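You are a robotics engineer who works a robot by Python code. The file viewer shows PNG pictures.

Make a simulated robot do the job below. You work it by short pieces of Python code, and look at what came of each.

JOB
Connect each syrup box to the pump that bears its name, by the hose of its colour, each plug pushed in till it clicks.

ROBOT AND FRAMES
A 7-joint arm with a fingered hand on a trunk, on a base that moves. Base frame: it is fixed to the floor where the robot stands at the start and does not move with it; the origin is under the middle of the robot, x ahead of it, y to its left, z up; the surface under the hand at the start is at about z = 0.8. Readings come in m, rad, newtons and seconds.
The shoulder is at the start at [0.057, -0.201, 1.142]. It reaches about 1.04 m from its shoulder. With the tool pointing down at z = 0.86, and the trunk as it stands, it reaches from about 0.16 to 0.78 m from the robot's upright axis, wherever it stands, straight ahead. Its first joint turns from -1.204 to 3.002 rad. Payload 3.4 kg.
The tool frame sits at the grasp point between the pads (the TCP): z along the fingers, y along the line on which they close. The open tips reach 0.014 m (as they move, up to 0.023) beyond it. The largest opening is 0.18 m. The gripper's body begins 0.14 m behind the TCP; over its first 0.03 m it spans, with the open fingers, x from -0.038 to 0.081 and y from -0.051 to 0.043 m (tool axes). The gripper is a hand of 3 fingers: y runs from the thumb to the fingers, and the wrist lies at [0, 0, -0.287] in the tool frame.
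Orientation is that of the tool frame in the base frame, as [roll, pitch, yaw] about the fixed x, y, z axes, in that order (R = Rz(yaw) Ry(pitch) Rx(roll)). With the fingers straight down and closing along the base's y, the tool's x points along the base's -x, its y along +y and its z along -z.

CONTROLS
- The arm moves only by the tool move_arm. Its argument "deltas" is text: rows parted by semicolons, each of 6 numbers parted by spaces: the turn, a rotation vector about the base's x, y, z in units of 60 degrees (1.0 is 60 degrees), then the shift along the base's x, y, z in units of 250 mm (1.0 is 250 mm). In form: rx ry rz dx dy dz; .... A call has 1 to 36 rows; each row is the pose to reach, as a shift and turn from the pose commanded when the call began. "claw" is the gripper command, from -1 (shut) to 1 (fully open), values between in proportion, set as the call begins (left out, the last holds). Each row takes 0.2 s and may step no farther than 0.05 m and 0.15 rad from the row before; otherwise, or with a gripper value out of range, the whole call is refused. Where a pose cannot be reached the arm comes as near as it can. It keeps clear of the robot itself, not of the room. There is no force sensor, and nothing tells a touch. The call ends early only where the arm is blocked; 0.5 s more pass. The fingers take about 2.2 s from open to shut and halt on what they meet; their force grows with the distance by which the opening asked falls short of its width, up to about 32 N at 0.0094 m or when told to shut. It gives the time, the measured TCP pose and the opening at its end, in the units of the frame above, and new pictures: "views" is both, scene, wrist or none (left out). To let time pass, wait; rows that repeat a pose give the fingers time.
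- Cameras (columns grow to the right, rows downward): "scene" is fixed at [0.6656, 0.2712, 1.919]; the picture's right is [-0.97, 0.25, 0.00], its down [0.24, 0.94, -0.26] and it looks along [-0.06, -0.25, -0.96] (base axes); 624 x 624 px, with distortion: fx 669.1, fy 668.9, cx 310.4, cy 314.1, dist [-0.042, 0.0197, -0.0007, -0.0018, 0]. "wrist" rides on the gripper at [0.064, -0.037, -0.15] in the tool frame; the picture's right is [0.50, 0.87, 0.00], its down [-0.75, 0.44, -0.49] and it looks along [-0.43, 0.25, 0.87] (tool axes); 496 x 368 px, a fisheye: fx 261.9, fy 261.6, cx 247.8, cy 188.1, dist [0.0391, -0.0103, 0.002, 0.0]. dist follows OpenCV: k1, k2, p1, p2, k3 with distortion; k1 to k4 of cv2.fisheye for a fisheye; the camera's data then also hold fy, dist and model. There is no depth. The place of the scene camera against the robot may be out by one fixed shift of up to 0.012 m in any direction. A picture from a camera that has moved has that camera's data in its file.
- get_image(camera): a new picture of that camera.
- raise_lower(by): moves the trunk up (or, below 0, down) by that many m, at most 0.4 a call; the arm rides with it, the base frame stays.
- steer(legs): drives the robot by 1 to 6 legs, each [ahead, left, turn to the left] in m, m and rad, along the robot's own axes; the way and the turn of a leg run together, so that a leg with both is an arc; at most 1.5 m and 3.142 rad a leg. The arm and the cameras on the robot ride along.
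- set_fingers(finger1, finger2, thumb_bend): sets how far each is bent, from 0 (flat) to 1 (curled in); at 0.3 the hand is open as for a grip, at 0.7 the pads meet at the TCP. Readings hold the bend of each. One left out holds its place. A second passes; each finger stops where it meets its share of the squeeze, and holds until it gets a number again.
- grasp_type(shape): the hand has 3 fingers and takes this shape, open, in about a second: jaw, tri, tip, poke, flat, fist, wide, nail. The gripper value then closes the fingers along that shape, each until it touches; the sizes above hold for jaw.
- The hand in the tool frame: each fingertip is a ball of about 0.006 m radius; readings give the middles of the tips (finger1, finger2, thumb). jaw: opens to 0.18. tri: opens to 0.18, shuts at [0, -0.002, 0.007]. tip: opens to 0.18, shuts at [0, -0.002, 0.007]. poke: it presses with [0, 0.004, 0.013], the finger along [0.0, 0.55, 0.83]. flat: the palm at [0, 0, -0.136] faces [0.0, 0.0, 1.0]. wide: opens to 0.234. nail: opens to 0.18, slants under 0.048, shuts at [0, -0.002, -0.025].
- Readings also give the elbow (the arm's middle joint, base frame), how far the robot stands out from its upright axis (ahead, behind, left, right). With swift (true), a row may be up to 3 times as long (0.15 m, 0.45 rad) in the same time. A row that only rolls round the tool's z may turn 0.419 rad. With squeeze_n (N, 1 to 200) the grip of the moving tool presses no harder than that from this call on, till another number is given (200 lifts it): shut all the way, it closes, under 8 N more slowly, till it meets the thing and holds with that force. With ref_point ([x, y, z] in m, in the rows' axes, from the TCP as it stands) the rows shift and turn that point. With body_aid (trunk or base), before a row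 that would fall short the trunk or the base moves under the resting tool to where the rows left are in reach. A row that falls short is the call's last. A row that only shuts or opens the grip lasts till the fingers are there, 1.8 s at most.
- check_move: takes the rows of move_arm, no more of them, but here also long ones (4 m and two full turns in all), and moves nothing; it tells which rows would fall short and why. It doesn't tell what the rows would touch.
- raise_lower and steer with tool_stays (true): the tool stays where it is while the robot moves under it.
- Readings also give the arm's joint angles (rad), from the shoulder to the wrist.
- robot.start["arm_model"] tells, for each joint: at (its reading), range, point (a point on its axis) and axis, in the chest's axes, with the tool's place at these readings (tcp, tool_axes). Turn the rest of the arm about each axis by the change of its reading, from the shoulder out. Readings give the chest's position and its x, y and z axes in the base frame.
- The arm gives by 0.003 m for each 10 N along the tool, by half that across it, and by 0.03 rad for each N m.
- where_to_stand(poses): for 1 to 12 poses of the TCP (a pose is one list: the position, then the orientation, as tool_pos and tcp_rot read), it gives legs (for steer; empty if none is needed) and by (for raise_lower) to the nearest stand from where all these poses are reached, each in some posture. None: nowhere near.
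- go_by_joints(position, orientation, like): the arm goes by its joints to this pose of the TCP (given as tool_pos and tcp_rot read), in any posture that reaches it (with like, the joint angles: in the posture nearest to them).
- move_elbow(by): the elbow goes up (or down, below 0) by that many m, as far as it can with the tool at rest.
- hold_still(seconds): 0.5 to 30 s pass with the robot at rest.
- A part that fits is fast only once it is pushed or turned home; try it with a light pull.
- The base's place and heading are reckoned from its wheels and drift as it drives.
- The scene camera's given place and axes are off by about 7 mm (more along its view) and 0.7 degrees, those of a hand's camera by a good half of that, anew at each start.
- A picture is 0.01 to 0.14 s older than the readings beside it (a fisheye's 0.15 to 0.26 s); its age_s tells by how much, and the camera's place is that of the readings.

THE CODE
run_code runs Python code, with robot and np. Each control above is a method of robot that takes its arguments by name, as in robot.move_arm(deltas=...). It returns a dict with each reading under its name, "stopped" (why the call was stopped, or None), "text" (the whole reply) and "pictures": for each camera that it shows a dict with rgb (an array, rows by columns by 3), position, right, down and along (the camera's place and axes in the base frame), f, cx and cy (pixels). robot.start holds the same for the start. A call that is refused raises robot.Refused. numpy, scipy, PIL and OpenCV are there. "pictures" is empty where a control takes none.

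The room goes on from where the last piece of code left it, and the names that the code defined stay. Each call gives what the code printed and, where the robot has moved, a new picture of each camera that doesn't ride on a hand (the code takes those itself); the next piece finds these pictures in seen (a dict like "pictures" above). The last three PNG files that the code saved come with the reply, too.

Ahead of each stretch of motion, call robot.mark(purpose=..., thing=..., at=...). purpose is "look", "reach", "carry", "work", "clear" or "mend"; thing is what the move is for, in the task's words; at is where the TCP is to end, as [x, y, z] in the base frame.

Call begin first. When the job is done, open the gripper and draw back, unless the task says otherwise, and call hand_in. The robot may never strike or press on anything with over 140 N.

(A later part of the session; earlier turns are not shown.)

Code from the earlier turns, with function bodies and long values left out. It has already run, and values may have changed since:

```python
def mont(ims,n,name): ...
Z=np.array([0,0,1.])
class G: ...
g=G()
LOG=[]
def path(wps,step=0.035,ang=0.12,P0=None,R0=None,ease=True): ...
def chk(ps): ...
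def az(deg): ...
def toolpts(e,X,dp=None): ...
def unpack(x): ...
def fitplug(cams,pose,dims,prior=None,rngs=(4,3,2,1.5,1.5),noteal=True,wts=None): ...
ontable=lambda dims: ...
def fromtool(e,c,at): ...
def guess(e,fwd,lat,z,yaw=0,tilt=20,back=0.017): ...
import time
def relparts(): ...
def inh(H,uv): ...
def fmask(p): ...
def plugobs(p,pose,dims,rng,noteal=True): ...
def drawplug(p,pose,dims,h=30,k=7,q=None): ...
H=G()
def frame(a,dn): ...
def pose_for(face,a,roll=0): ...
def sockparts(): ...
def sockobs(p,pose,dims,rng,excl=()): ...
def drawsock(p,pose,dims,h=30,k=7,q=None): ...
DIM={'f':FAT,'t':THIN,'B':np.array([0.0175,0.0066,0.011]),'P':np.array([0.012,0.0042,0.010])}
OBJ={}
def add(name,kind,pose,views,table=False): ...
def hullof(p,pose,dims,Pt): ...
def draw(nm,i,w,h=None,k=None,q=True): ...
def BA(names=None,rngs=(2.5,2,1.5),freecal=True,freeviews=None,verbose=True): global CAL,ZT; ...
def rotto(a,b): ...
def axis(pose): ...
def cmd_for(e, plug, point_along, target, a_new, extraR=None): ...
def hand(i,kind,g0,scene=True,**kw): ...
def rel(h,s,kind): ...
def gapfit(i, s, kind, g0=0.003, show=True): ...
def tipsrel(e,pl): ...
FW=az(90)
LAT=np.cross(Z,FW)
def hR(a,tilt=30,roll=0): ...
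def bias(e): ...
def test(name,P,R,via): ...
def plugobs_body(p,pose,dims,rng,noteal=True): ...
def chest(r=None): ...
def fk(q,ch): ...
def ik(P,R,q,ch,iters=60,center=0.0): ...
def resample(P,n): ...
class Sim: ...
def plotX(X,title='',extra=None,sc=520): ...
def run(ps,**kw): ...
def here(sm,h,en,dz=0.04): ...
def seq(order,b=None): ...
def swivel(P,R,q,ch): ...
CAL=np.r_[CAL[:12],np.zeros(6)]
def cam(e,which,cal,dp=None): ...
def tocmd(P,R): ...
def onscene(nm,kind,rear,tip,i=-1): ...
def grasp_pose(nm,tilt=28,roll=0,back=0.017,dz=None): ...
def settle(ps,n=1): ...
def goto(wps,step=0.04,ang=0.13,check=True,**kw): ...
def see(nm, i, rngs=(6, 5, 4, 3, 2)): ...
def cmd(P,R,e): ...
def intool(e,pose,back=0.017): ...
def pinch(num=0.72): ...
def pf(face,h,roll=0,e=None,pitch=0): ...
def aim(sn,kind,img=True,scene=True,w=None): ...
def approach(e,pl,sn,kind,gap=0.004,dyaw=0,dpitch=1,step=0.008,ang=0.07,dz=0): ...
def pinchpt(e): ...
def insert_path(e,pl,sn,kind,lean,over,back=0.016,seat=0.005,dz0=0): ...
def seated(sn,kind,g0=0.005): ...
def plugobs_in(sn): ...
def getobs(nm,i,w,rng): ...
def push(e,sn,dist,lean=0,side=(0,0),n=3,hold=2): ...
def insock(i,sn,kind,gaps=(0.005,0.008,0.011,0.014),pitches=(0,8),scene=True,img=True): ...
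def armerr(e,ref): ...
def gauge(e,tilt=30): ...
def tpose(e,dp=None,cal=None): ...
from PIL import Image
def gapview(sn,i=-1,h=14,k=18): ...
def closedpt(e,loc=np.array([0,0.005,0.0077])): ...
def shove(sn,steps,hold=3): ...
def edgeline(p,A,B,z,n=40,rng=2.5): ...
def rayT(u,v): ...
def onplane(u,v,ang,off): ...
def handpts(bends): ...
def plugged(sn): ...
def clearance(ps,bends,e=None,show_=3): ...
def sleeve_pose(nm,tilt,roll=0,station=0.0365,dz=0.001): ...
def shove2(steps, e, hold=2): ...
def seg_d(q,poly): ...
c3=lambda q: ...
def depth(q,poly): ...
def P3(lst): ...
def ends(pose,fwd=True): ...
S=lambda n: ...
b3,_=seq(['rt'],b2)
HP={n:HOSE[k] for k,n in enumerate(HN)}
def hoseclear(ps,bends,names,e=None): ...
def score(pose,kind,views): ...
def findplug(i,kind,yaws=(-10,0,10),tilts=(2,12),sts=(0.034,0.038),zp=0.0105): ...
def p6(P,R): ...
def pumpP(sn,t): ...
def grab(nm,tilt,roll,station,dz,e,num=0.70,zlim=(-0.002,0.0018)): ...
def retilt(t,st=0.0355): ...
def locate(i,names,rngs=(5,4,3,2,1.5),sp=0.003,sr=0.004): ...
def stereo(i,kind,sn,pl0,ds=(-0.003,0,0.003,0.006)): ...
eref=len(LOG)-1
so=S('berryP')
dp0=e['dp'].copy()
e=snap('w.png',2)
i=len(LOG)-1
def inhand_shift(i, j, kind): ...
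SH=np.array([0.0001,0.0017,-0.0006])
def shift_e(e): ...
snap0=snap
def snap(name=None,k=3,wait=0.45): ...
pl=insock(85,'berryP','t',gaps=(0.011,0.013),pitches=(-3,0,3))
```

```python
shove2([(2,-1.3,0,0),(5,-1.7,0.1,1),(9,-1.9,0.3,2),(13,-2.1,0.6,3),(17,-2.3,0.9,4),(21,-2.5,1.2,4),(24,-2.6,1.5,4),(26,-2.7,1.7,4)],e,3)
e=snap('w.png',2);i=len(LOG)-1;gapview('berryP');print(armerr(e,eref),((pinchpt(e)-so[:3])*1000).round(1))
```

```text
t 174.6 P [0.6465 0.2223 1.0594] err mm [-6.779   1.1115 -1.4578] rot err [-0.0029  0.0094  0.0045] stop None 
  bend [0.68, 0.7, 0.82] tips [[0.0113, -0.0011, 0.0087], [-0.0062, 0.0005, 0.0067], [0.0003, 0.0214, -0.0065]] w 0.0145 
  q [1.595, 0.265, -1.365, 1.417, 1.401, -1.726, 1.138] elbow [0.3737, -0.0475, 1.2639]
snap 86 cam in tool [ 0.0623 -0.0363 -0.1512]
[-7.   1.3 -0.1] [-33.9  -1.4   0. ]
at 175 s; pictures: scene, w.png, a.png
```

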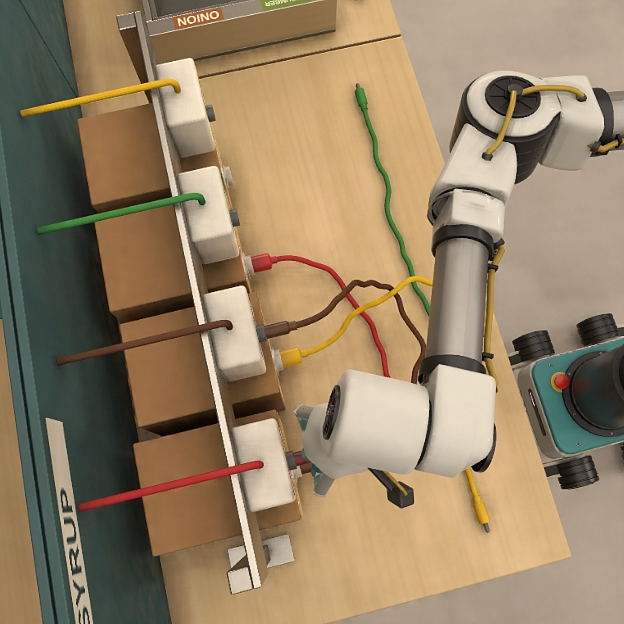

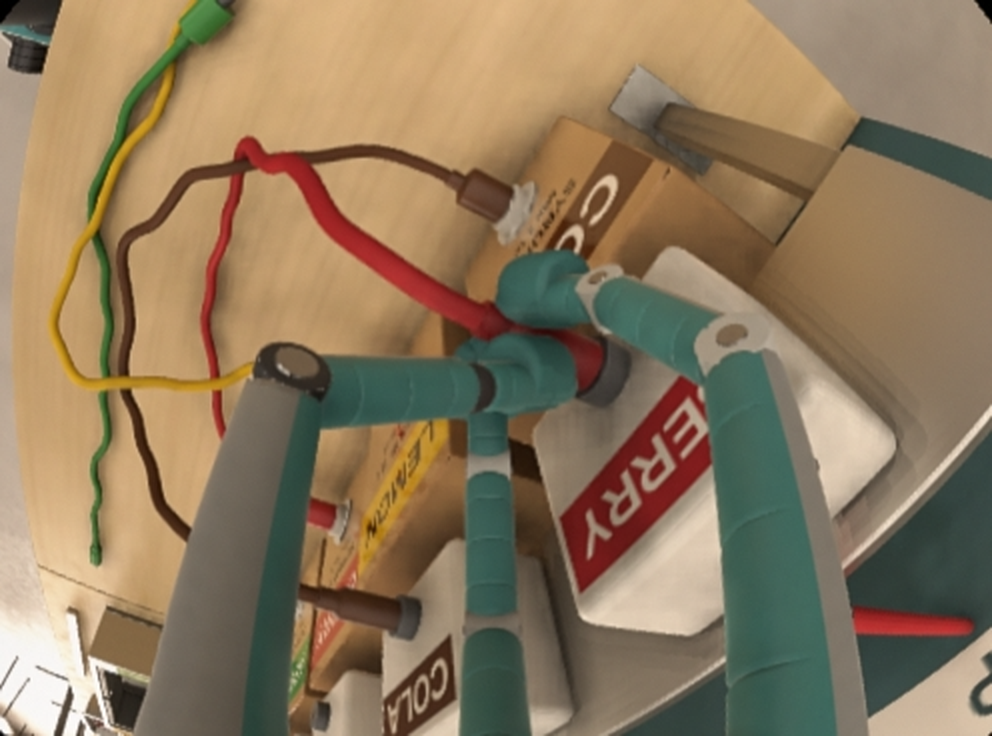

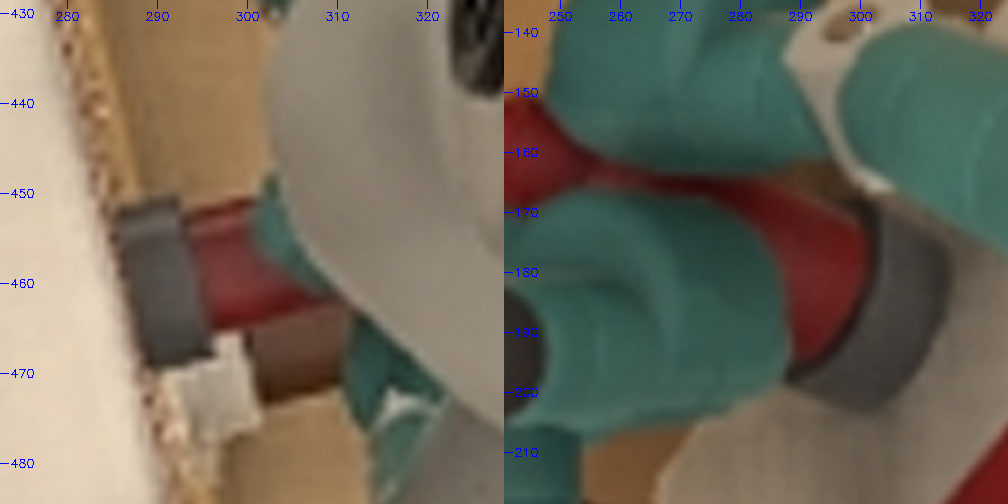

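```python
robot.mark(purpose='work',thing='light pull on red plug in BERRY pump',at=[0.634,0.223,1.06])
shove2([(-6,0.4,-0.4),(-12,0.9,-0.9),(-16.5,1.2,-1.2),(-19.5,1.3,-1.3)],e,2)
e=snap('w.png',2);i=len(LOG)-1;gapview('berryP');print(armerr(e,eref),((pinchpt(e)-so[:3])*1000).round(1))
```

```text
t 175.9 P [0.6348 0.2235 1.0582] err mm [ 1.021   1.0115 -1.3578] rot err [-0.001  -0.0016 -0.0024] stop None 
  bend [0.66, 0.68, 0.82] tips [[0.0121, 0.0101, 0.0102], [-0.0064, 0.0106, 0.0089], [0.0003, 0.0214, -0.0065]] w 0.0086 
  q [1.587, 0.295, -1.356, 1.504, 1.395, -1.735, 1.196] elbow [0.3716, -0.0581, 1.2648]
snap 87 cam in tool [ 0.0631 -0.0363 -0.1526]
[0.7 1.6 0.7] [-34.8   0.4  -0.7]
at 176 s; pictures: scene, w.png, a.png
```

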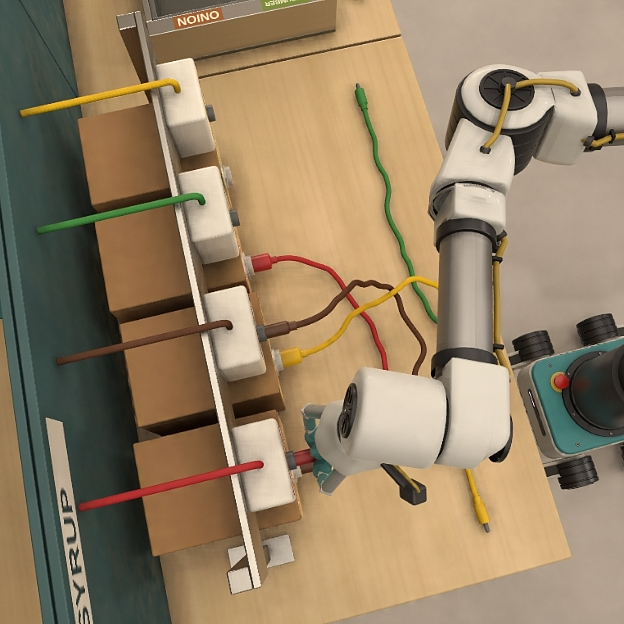

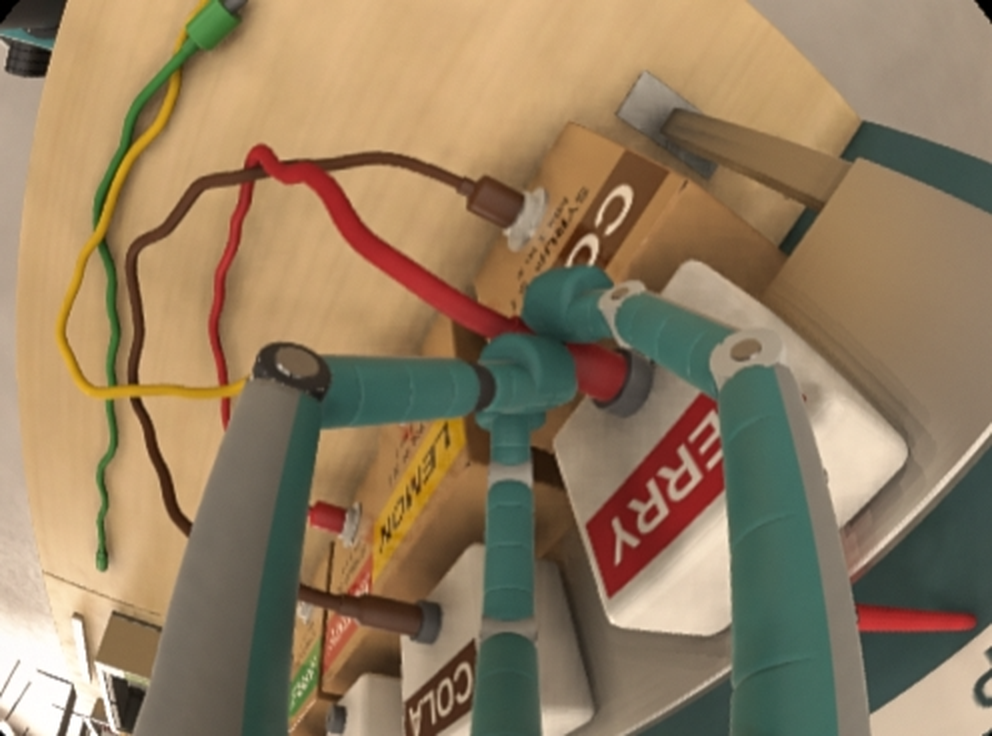

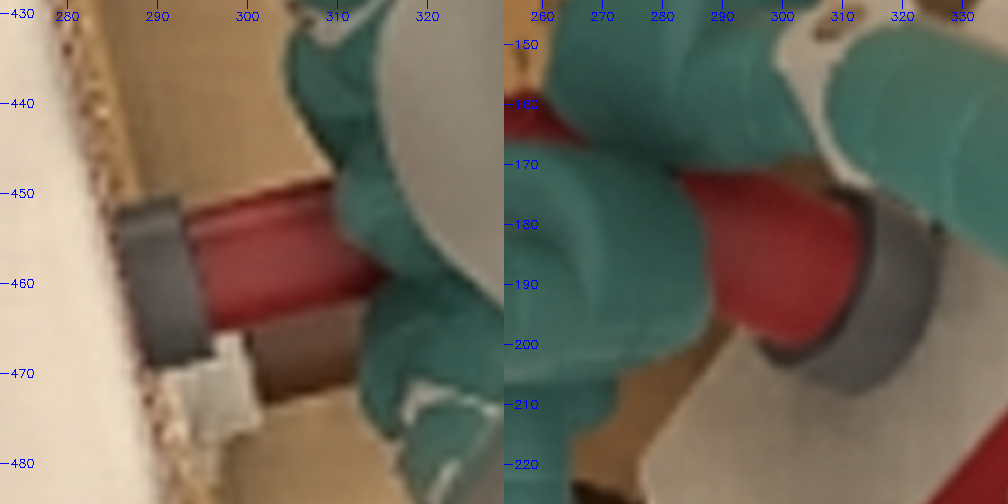

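```python
plugged('berryP')
b4=b3.copy();t0=time.time();ims=[]
b4.move('green','t',[here(b4,'green','t'),([0.45,-0.36,0.93],-58),([0.54,-0.22,1.04],-18),([0.635,-0.12,1.05],0),([0.684,-0.12,1.05],0)],0.25);ims.append(plotX(b4.X,'gt',sc=440));print(b4.X[2,0].round(3),b4.X[3,-1].round(3),b4.X[...,0].min().round(3))
fin=[([0.63,-0.29,0.849],0),([0.68,-0.29,0.849],0)]
sm=b4.copy();w=[([0.43,0.22,0.92],40),([0.42,0.06,0.98],-5),([0.42,-0.14,0.97],-40),([0.50,-0.29,0.90],-25)]
sm.move('green','f',[here(sm,'green','f')]+w[:3],0.25);ims.append(plotX(sm.X,'gf mid',sc=440));print(sm.X[...,0].min().round(3))
sm.move('green','f',w[3:]+fin,0.25);ims.append(plotX(sm.X,'gf',sc=440));print(sm.X[3,-1].round(3),sm.X[...,0].min().round(3),time.time()-t0)
mont(ims,3,'b.png');b5=sm
```

```text
[0.404 0.274 0.814] [0.434 0.399 0.81 ] 0.344
0.312
[0.443 0.392 0.81 ] 0.312 33.68446111679077
at 176 s; pictures: b.png
```

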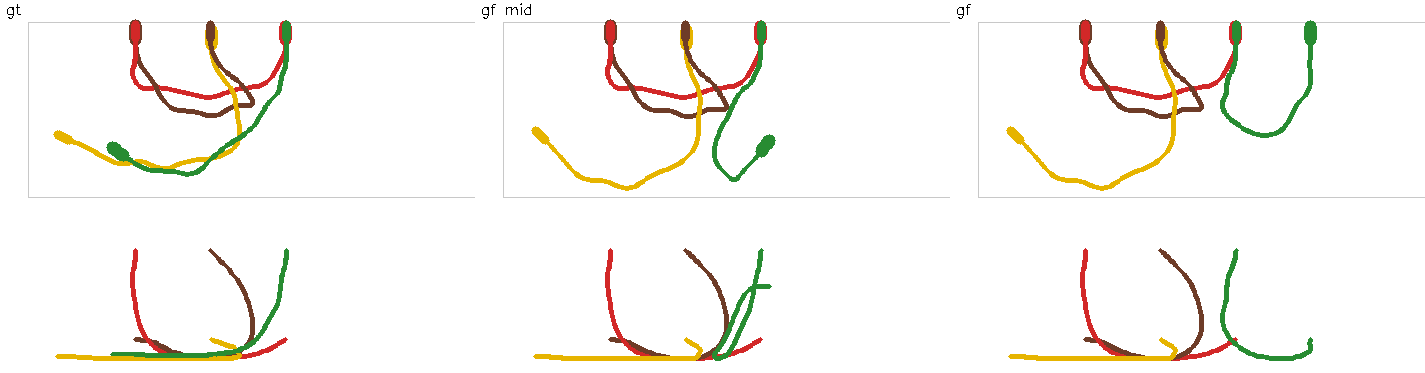

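```python
HP['red']=b3.X[1];eF=LOG[84]
Pg,Rg=sleeve_pose('gt2',17,0,station=0.0362,dz=0.0);Pc,Rc_=cmd(Pg,Rg,eF);Ph=Pc-Rc_[:,2]*0.03
wps=[(g.P+[-0.008,-0.002,0.032],g.R),(np.array([0.555,0.08,1.105]),hR(az(-18),9,0)),(np.array([0.46,-0.17,1.03]),hR(az(-58),13,0)),(np.array([0.415,-0.34,0.90]),hR(az(-86),17,0)),(Ph,Rc_)]
ps=settle(path(wps,0.046,0.13),2);print(len(ps));clearance(ps,(0.625,0.625,0.82),eF);hoseclear(ps,(0.625,0.625,0.82),['brown','red'],eF);r=chk(ps+[(Pc,Rc_)])
if 'every row' in r['text']:
    robot.mark(purpose='clear',thing='red hose plug in BERRY pump',at=[0.626,0.221,1.091])
    pinch(0.625)
    robot.mark(purpose='reach',thing='green hose, thin plug',at=Pc.round(3).tolist())
    run(ps)
    e=snap('w.png',2);i=len(LOG)-1
    see('gt2',i);BA(['gt2'],freecal=False,freeviews=[i])
    mont([draw('gt2',i,'w',42,6)],1,'a.png')
```

```text
22
clear mm [('plugberryP', np.float64(12.1), 'row', 0, 'pt', 17), ('pumpberryP', np.float64(29.2), 'row', 0, 'pt', 11), ('table', np.float64(32.8), 'row', 20, 'pt', 17), ('berryP', np.float64(34.1), 'row', 0, 'pt', 17)]
hoses {'brown': (51, 'row', 6, 'pt', 17), 'red': (18, 'row', 0, 'pt', 17)}
every row is in reach
fingertips at the last pose, as now bent (base frame): [[0.417, -0.39, 0.809], [0.398, -0.39, 0.81], [0.405, -0.396, 0.827]]
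t 177.0 P [0.6325 0.222  1.0582] err mm [-1.279  -0.4885 -1.3578] rot err [-0.001  -0.0006 -0.0004] stop None 
  bend [0.62, 0.62, 0.82] tips [[0.0215, 0.0136, 0.0077], [-0.0211, 0.013, 0.0068], [0.0003, 0.0214, -0.0065]] w 0.0118 
  q [1.585, 0.297, -1.356, 1.506, 1.396, -1.737, 1.196] elbow [0.3728, -0.0591, 1.2641]
t 181.8 P [ 0.4047 -0.369   0.8444] err mm [-0.6145  0.2859 -0.1018] rot err [ 0.0009 -0.0008  0.0023] stop None 
  bend [0.62, 0.62, 0.82] tips [[0.0215, 0.0136, 0.0077], [-0.0208, 0.012, 0.0069], [0.0003, 0.0214, -0.0065]] w 0.0118 
  q [1.262, 1.47, -1.627, 1.939, 1.122, -1.377, 2.168] elbow [0.0618, -0.3568, 1.2324]
snap 88 cam in tool [ 0.064  -0.0372 -0.1499]
fit [ 0.4078 -0.4268  0.8054] [-91.5286  -0.0547] n [67] rms 1.72
gt2 moved by [-0.1  0.8 -2.9]
rms px 0.3313949164029183 118
88 [-0.0004  0.0001 -0.0001 -0.0005 -0.0004  0.0007]
gt2 [ 0.4079 -0.426   0.8078] [-91.7  -0.8] sd [0.3 0.6 0.5] [0.4 0.9]
at 182 s; pictures: scene, w.png, a.png
```

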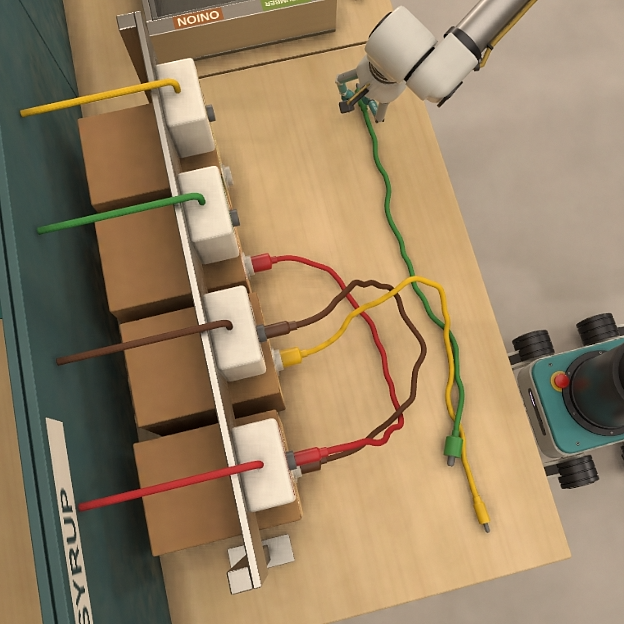

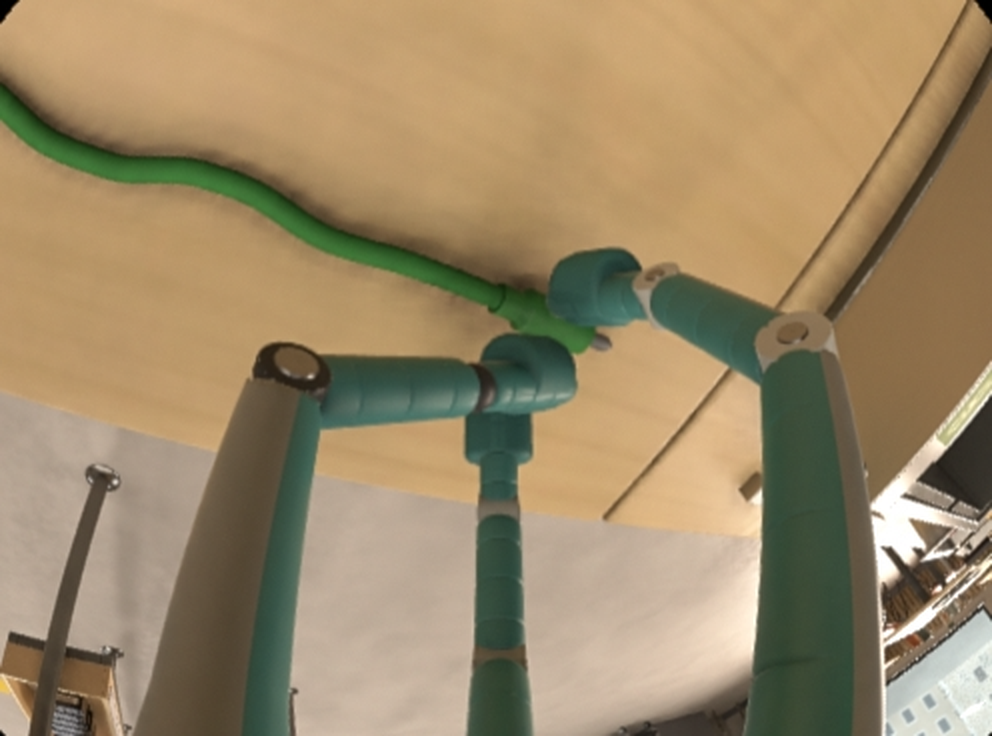

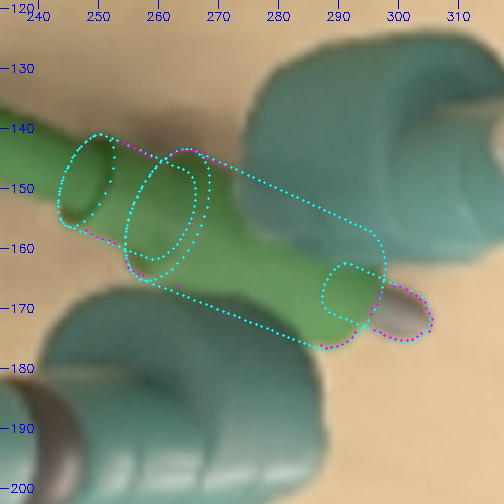

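```python
e=grab('gt2',17,0,0.0362,-0.001,e,zlim=(-0.003,0.0022))
```

```text
clear mm [('table', np.float64(3.2), 'row', 4, 'pt', 17), ('lemonP', np.float64(193.0), 'row', 0, 'pt', 58), ('boxgreenB', np.float64(193.6), 'row', 4, 'pt', 58), ('pumplemonP', np.float64(197.2), 'row', 1, 'pt', 58)]
t 183.0 P [ 0.4079 -0.3767  0.8132] err mm [0.8289 0.0638 0.1848] rot err [-0.0042 -0.0005  0.0074] stop None 
  bend [0.62, 0.62, 0.82] tips [[0.0215, 0.0136, 0.0077], [-0.0208, 0.012, 0.0069], [0.0003, 0.0214, -0.0065]] w 0.0118 
  q [1.213, 1.435, -1.648, 1.876, 1.094, -1.316, 2.18] elbow [0.0755, -0.3568, 1.2258]
snap 89 cam in tool [ 0.065  -0.0366 -0.1495]
tips in plug frame mm [[-29.9, 23.6, 0.5], [-31.5, -18.8, 0.8], [-26.8, 2.4, 16.4]] radial [23.6 18.8 16.6]
first contact point [-36.3   2.   -1.1]
t 184.4 P [ 0.4078 -0.3762  0.8157] err mm [0.7289 0.5638 2.6848] rot err [-0.0092 -0.0003  0.0034] stop None 
  bend [0.68, 0.68, 0.82] tips [[0.0088, 0.0028, 0.009], [-0.0099, 0.0032, 0.0091], [0.0003, 0.0214, -0.0065]] w 0.0106 
  q [1.215, 1.436, -1.646, 1.878, 1.093, -1.321, 2.18] elbow [0.0749, -0.3555, 1.2272]
snap 90 cam in tool [ 0.0641 -0.0361 -0.1516]
score 51
tips in plug frame mm [[-36.4, 10.4, 2.1], [-36.2, -8.3, 2.1], [-23.5, 1.7, 22.5]] radial [10.6  8.6 22.6]
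in tool: fwd 0.0207 lat 0.0013 z 0.0169 | yaw -0.7 tilt 17.8
at 184 s; pictures: scene, w.png, a.png
```

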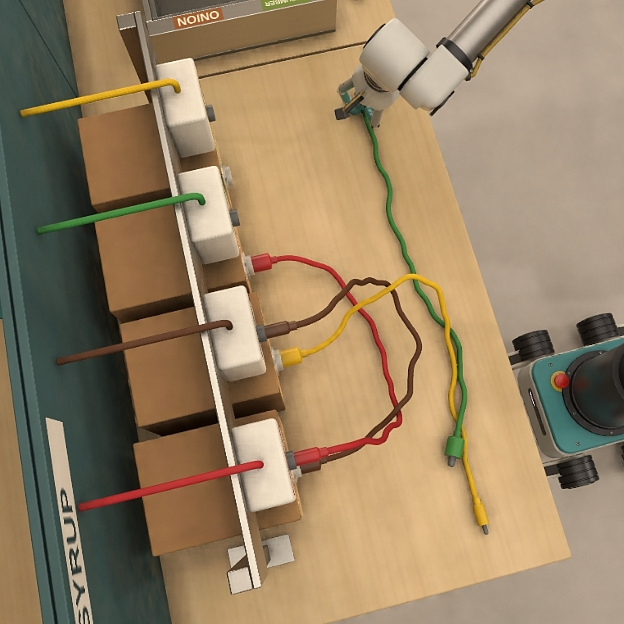

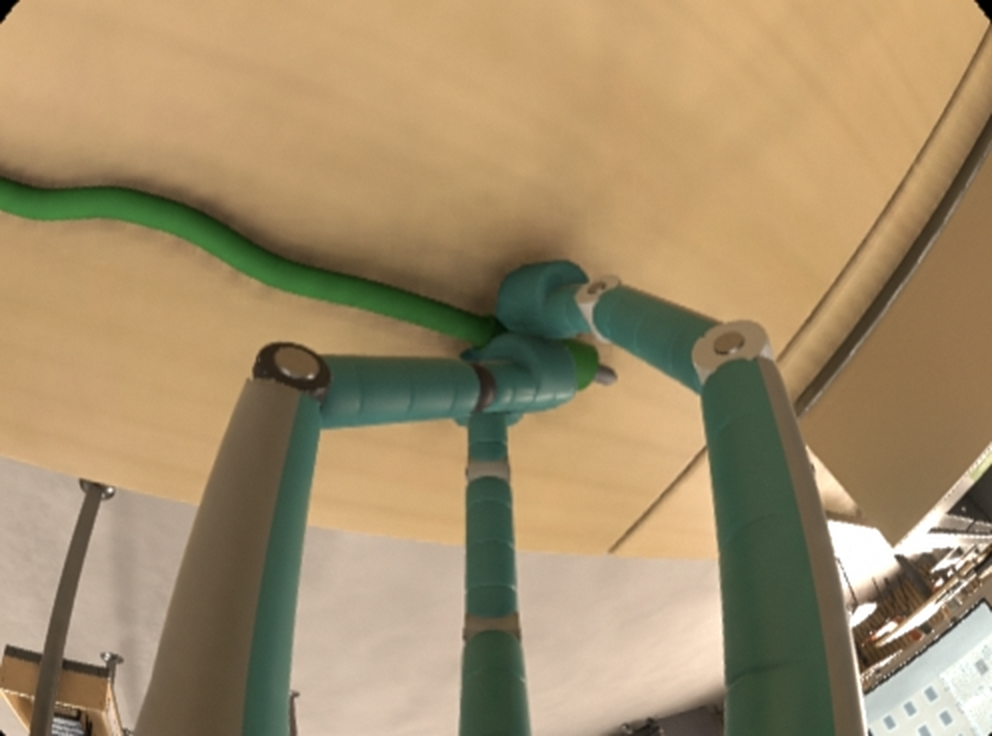

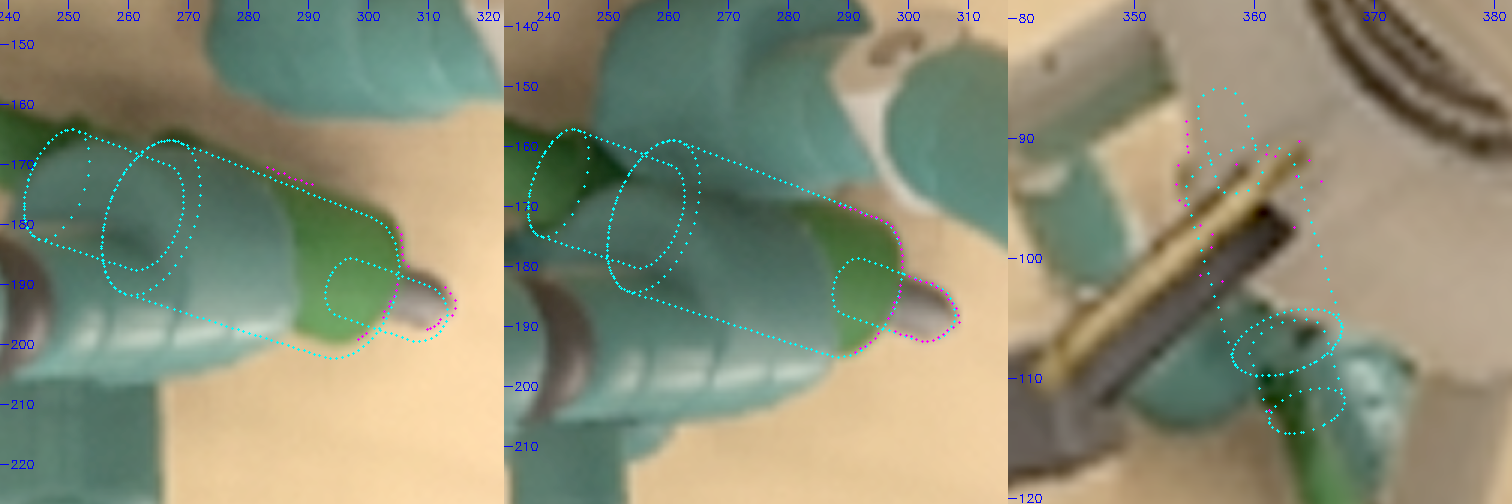

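```python
w0=pf((0.41,-0.42,0.845),-90,0,e)
def setH(fwd,lat,z,yaw,tilt):
    H.a=(FW*np.cos(np.radians(tilt))+Z*np.sin(np.radians(tilt)))*np.cos(np.radians(yaw))+LAT*np.sin(np.radians(yaw));H.c=FW*fwd+LAT*lat+Z*z+H.a*0.017
setH(0.0257,-0.002,0.0087,-1,3);so=S('greenP');so[3:]=0
robot.mark(purpose='carry',thing='green hose, thin plug to APPLE pump',at=[0.611,-0.117,1.059])
wps=[w0,pf((0.455,-0.36,0.95),-62,0,e),pf((0.545,-0.23,1.035),-22,0,e),pf((0.615,-0.14,1.05),-4,0,e),pf(so[:3]-[0.0165+0.013,0,0],0,0,e)]
ps=settle(path(wps,0.035,0.12),2);print(len(ps));clearance(ps,(0.69,0.69,0.82),e);hoseclear(ps,(0.69,0.69,0.82),['brown'],e);r=chk(ps)
if 'every row' in r['text']:
    run(ps)
    e=snap('w.png',2);i=len(LOG)-1;pl=findplug(i,'t',tilts=(-4,4,12),zp=0.0085)
    mont([draw('h%d'%i,i,'w',42,6),draw('h%d'%i,i,'s',21,12),draw('greenP',i,'w',28,9)],3,'a.png')
```

```text
19
clear mm [('table', np.float64(22.4), 'row', 0, 'pt', 35), ('greenP', np.float64(45.8), 'row', 17, 'pt', 53), ('pumpgreenP', np.float64(47.0), 'row', 17, 'pt', 5), ('tubegreenP', np.float64(67.9), 'row', 17, 'pt', 54)]
hoses {'brown': (119, 'row', 15, 'pt', 11)}
every row is in reach
fingertips at the last pose, as now bent (base frame): [[0.611, -0.108, 1.046], [0.611, -0.127, 1.046], [0.628, -0.118, 1.062]]
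t 188.7 P [ 0.607  -0.1174  1.054 ] err mm [-0.4763  0.0027 -1.0692] rot err [-0.0007 -0.0062  0.0033] stop None 
  bend [0.67, 0.67, 0.82] tips [[0.0105, 0.009, 0.009], [-0.0086, 0.0085, 0.009], [0.0003, 0.0214, -0.0065]] w 0.007 
  q [1.665, 0.913, -1.436, 1.604, 1.58, -1.705, 0.714] elbow [0.2536, -0.2611, 1.2762]
snap 91 cam in tool [ 0.0627 -0.0369 -0.1507]
score 67
tips in plug frame mm [[-36.7, 10.2, 0.2], [-37.2, -8.9, -0.1], [-27.4, -0.2, 17.6]] radial [10.2  8.9 17.6]
in tool: fwd 0.0283 lat -0.0003 z 0.0127 | yaw 0.1 tilt 10.7
at 189 s; pictures: scene, w.png, a.png
```

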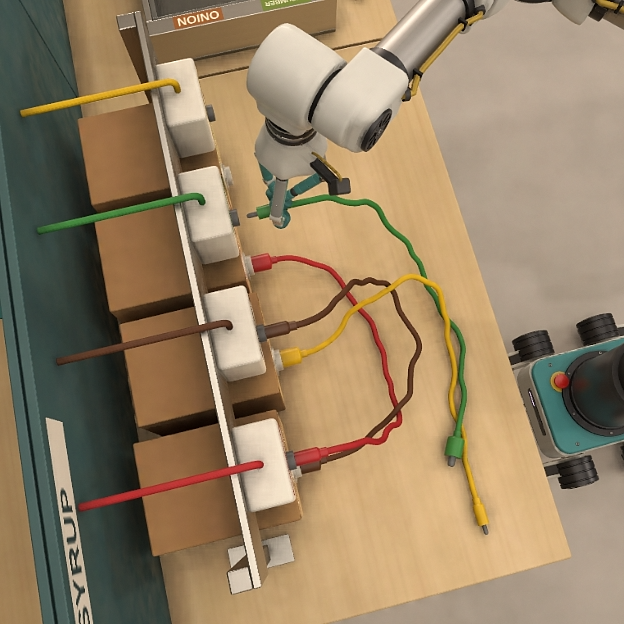

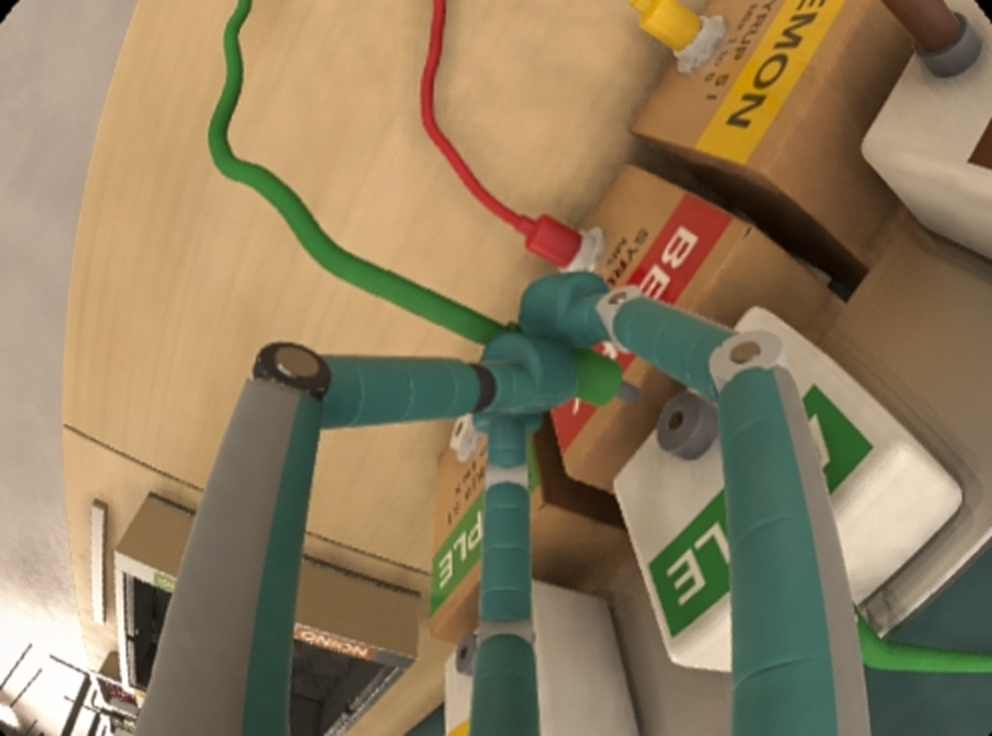

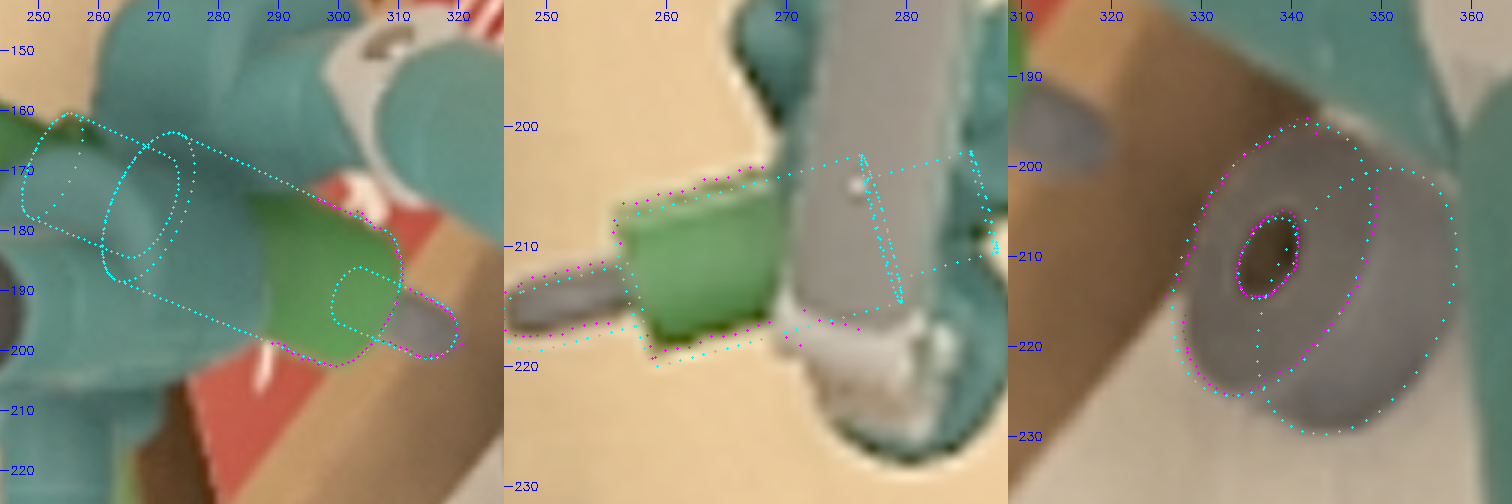

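```python
locate(i,['greenP','in_colaP','in_berryB','in_lemonB'],rngs=(3,2,1.5),sp=0.002)
OBJ['greenP']['views']=[(0,'s'),(i,'s'),(i,'w')];BA(['greenP'],rngs=(2,1.5),freecal=False,freeviews=[]);S('greenP')[3:]=0
pl=stereo(i,'t','greenP',fromtool(e,H.c,H.a),ds=(-0.003,0,0.003))
```

```text
dp [0.02 0.41 0.37] [ 0.6 -1.3 -0.4] [('greenP', 122), ('in_colaP', 52), ('in_berryB', 78), ('in_lemonB', 61)]
rms px 0.3706712441178338 195
greenP [ 0.6839 -0.1196  1.0503] [-0.  0.] sd [0.2 0.1 0.2] [0.2 0.1]
[(106, np.float64(-9.9)), (106, np.float64(-9.9)), (105, np.float64(-9.8))]
face [-28.1  -3.2  -9.9] pin ball [-15.4  -3.3 -11.7] tip gap 11.9 yaw,pitch [-0.7 -7.9]
tips in plug frame mm [[-35.5, 9.8, -1.3], [-36.0, -9.3, -1.6], [-26.3, -0.6, 16.1]] radial [ 9.9  9.4 16.2]
in tool: fwd 0.0275 lat -0.0007 z 0.0111 | yaw 0.0 tilt 10.8
at 189 s; pictures: a.png
```

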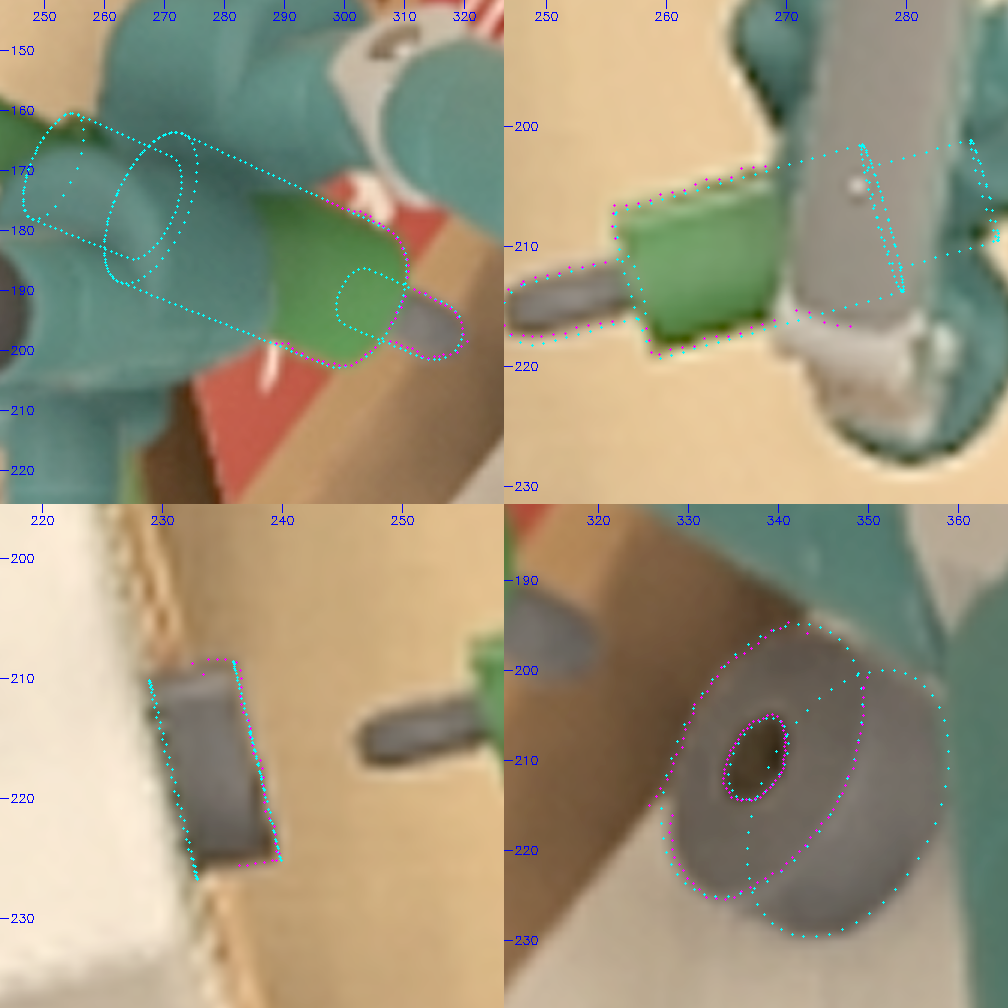

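```python
approach(e,pl,'greenP','t',gap=0.003,dpitch=0.3,step=0.007,ang=0.06,dz=0.0005)
e=snap('w.png',2);i=len(LOG)-1;e['dp']=LOG[i-1]['dp'].copy()
add('h%d'%i,'t',fromtool(e,H.c,H.a),[(i,'w')])
locate(i,['greenP','in_colaP','in_berryB','in_lemonB'],rngs=(3,2,1.5),sp=0.002)
pl=stereo(i,'t','greenP',fromtool(e,H.c,H.a),ds=(-0.003,0,0.003))
```

```text
t 189.9 P [ 0.6151 -0.1156  1.0566] err mm [ 0.1838 -0.8385 -2.2627] rot err [ 0.0012 -0.0054  0.0007] stop None 
  bend [0.67, 0.67, 0.82] tips [[0.0105, 0.009, 0.009], [-0.0086, 0.0085, 0.009], [0.0003, 0.0214, -0.0065]] w 0.007 
  q [1.641, 0.986, -1.421, 1.74, 1.489, -1.595, 0.759] elbow [0.2353, -0.28, 1.2718]
snap 92 cam in tool [ 0.0649 -0.0356 -0.1517]
dp [0.04 0.65 0.29] [ 0.5 -1.1  0.4] [('greenP', 86), ('in_colaP', 40), ('in_berryB', 78), ('in_lemonB', 28)]
[(108, np.float64(0.9)), (108, np.float64(0.9)), (108, np.float64(0.8))]
face [-18.5   0.5   0.8] pin ball [-5.7  0.6  1. ] tip gap 2.1 yaw,pitch [0.6 0.6]
tips in plug frame mm [[-35.4, 10.2, -1.3], [-36.2, -8.9, -1.7], [-26.1, -0.4, 16.0]] radial [10.3  9.1 16. ]
in tool: fwd 0.0275 lat -0.0006 z 0.0108 | yaw -0.8 tilt 10.2
at 190 s; pictures: scene, w.png, a.png
```

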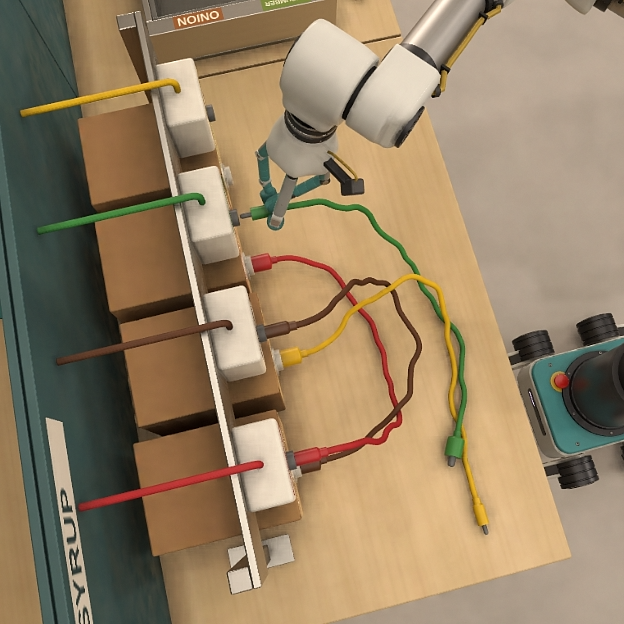

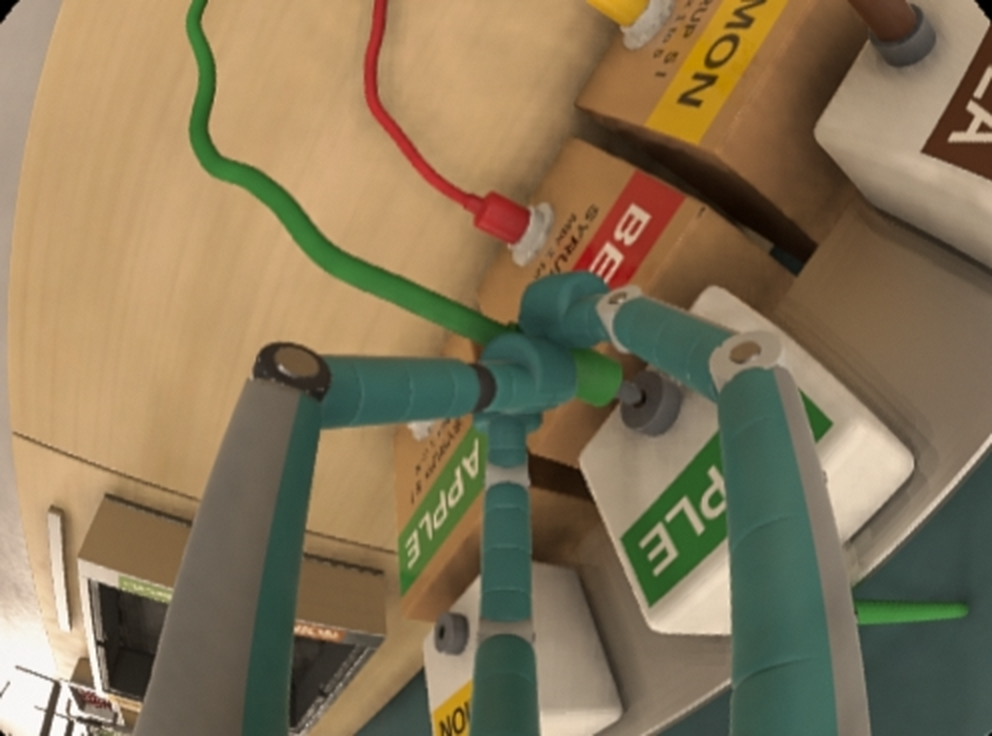

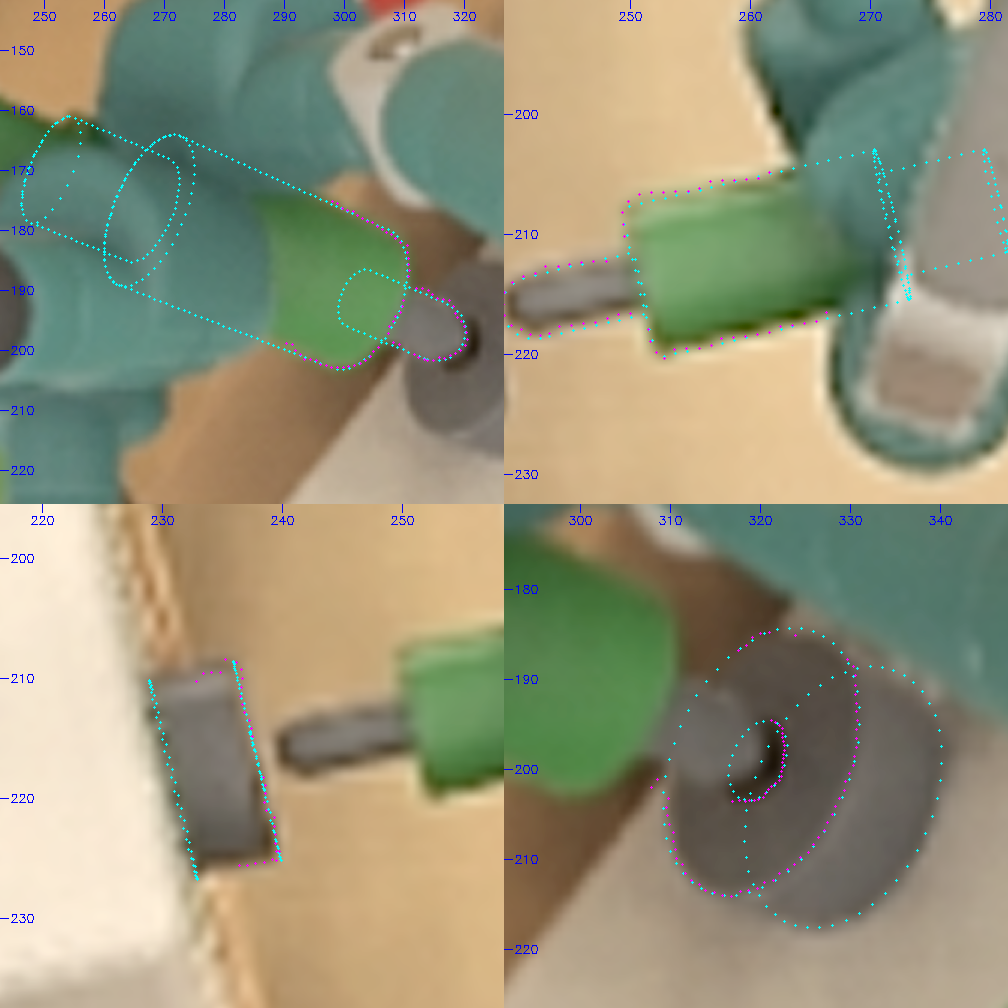

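```python
robot.mark(purpose='work',thing='green hose, thin plug into APPLE pump',at=[0.645,-0.115,1.059])
eref=len(LOG)-1;so=S('greenP');dp0=e['dp'].copy()
shove2([(2,-0.4,-0.6),(5,-0.4,-0.7),(8,-0.4,-0.7),(12,-0.3,-0.5),(16,-0.1,-0.1),(20,0.2,0.4),(24,0.5,0.9),(28,0.8,1.4),(32,1.0,1.9),(35,1.2,2.3)],e,3)
e=snap('w.png',2);i=len(LOG)-1;e['dp']=dp0.copy();gapview('greenP');print(armerr(e,eref),((pinchpt(e)-so[:3])*1000).round(1),((pinchpt(LOG[eref])-so[:3])*1000).round(1))
```

```text
t 192.6 P [ 0.6442 -0.1153  1.0588] err mm [-5.7162 -1.7385 -2.3627] rot err [-0.0007  0.0076  0.0019] stop None 
  bend [0.69, 0.69, 0.82] tips [[0.0099, 0.0006, 0.0083], [-0.0091, -0.0002, 0.0068], [0.0003, 0.0214, -0.0065]] w 0.0123 
  q [1.639, 0.901, -1.419, 1.593, 1.482, -1.604, 0.696] elbow [0.2595, -0.2572, 1.2695]
snap 93 cam in tool [ 0.0641 -0.0374 -0.1501]
[-6.5 -1.4 -1. ] [-34.5   0.1   0. ] [-54.2   0.8  -1.1]
at 193 s; pictures: scene, w.png, a.png
```

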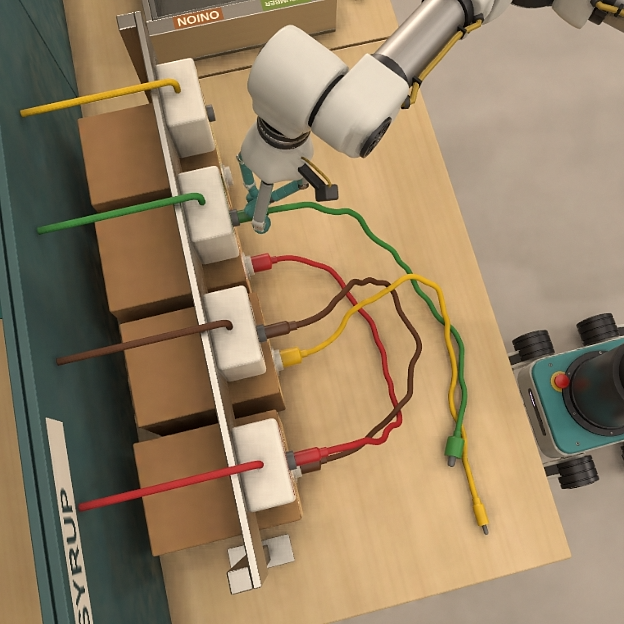

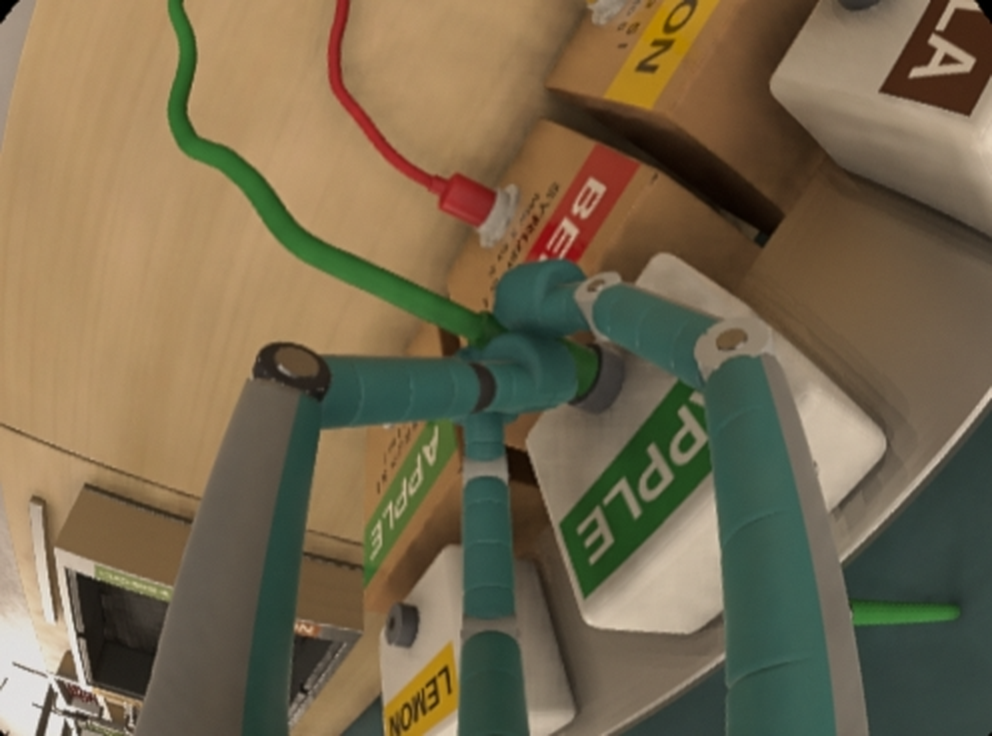

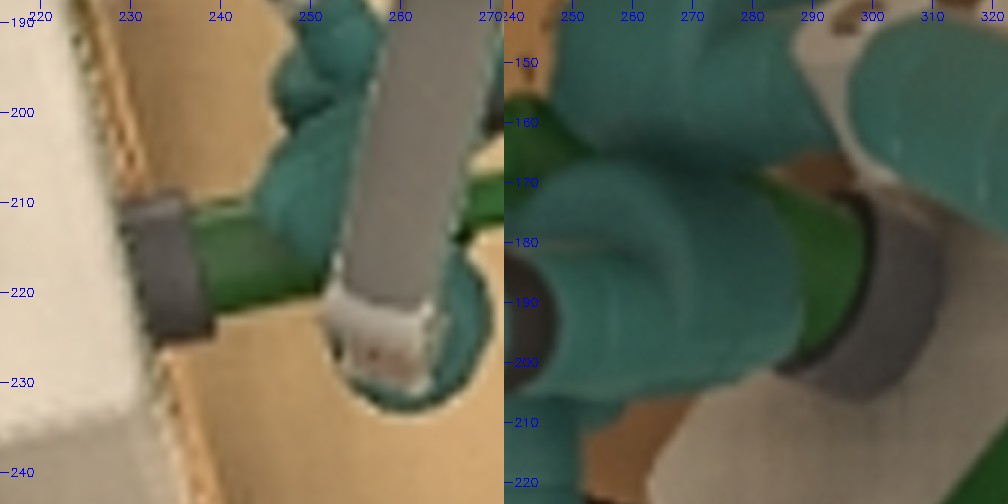

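```python
robot.mark(purpose='work',thing='light pull on green plug in APPLE pump',at=[0.63,-0.115,1.058])
shove2([(-6,-0.4,-0.8),(-12,-0.8,-1.6),(-17,-1.1,-2.3),(-20,-1.2,-2.5)],e,2)
e=snap('w.png',2);i=len(LOG)-1;e['dp']=dp0.copy();gapview('greenP');print(armerr(e,eref),((pinchpt(e)-so[:3])*1000).round(1))
Image.fromarray(e['s']['rgb'][170:624,200:560]).resize((1080,1362),Image.BICUBIC).save('w.png')
```

```text
t 193.9 P [ 0.6328 -0.1148  1.0581] err mm [ 2.8838 -0.0385 -0.5627] rot err [ 0.0002 -0.0034 -0.0013] stop None 
  bend [0.66, 0.66, 0.82] tips [[0.0093, 0.0112, 0.0091], [-0.0092, 0.0106, 0.0091], [0.0003, 0.0214, -0.0065]] w 0.0059 
  q [1.62, 0.949, -1.412, 1.677, 1.471, -1.588, 0.731] elbow [0.2474, -0.2741, 1.2729]
snap 94 cam in tool [ 0.0644 -0.0377 -0.1507]
[2.  0.6 1.1] [-35.1   0.4   0.1]
at 194 s; pictures: scene, a.png, w.png
```

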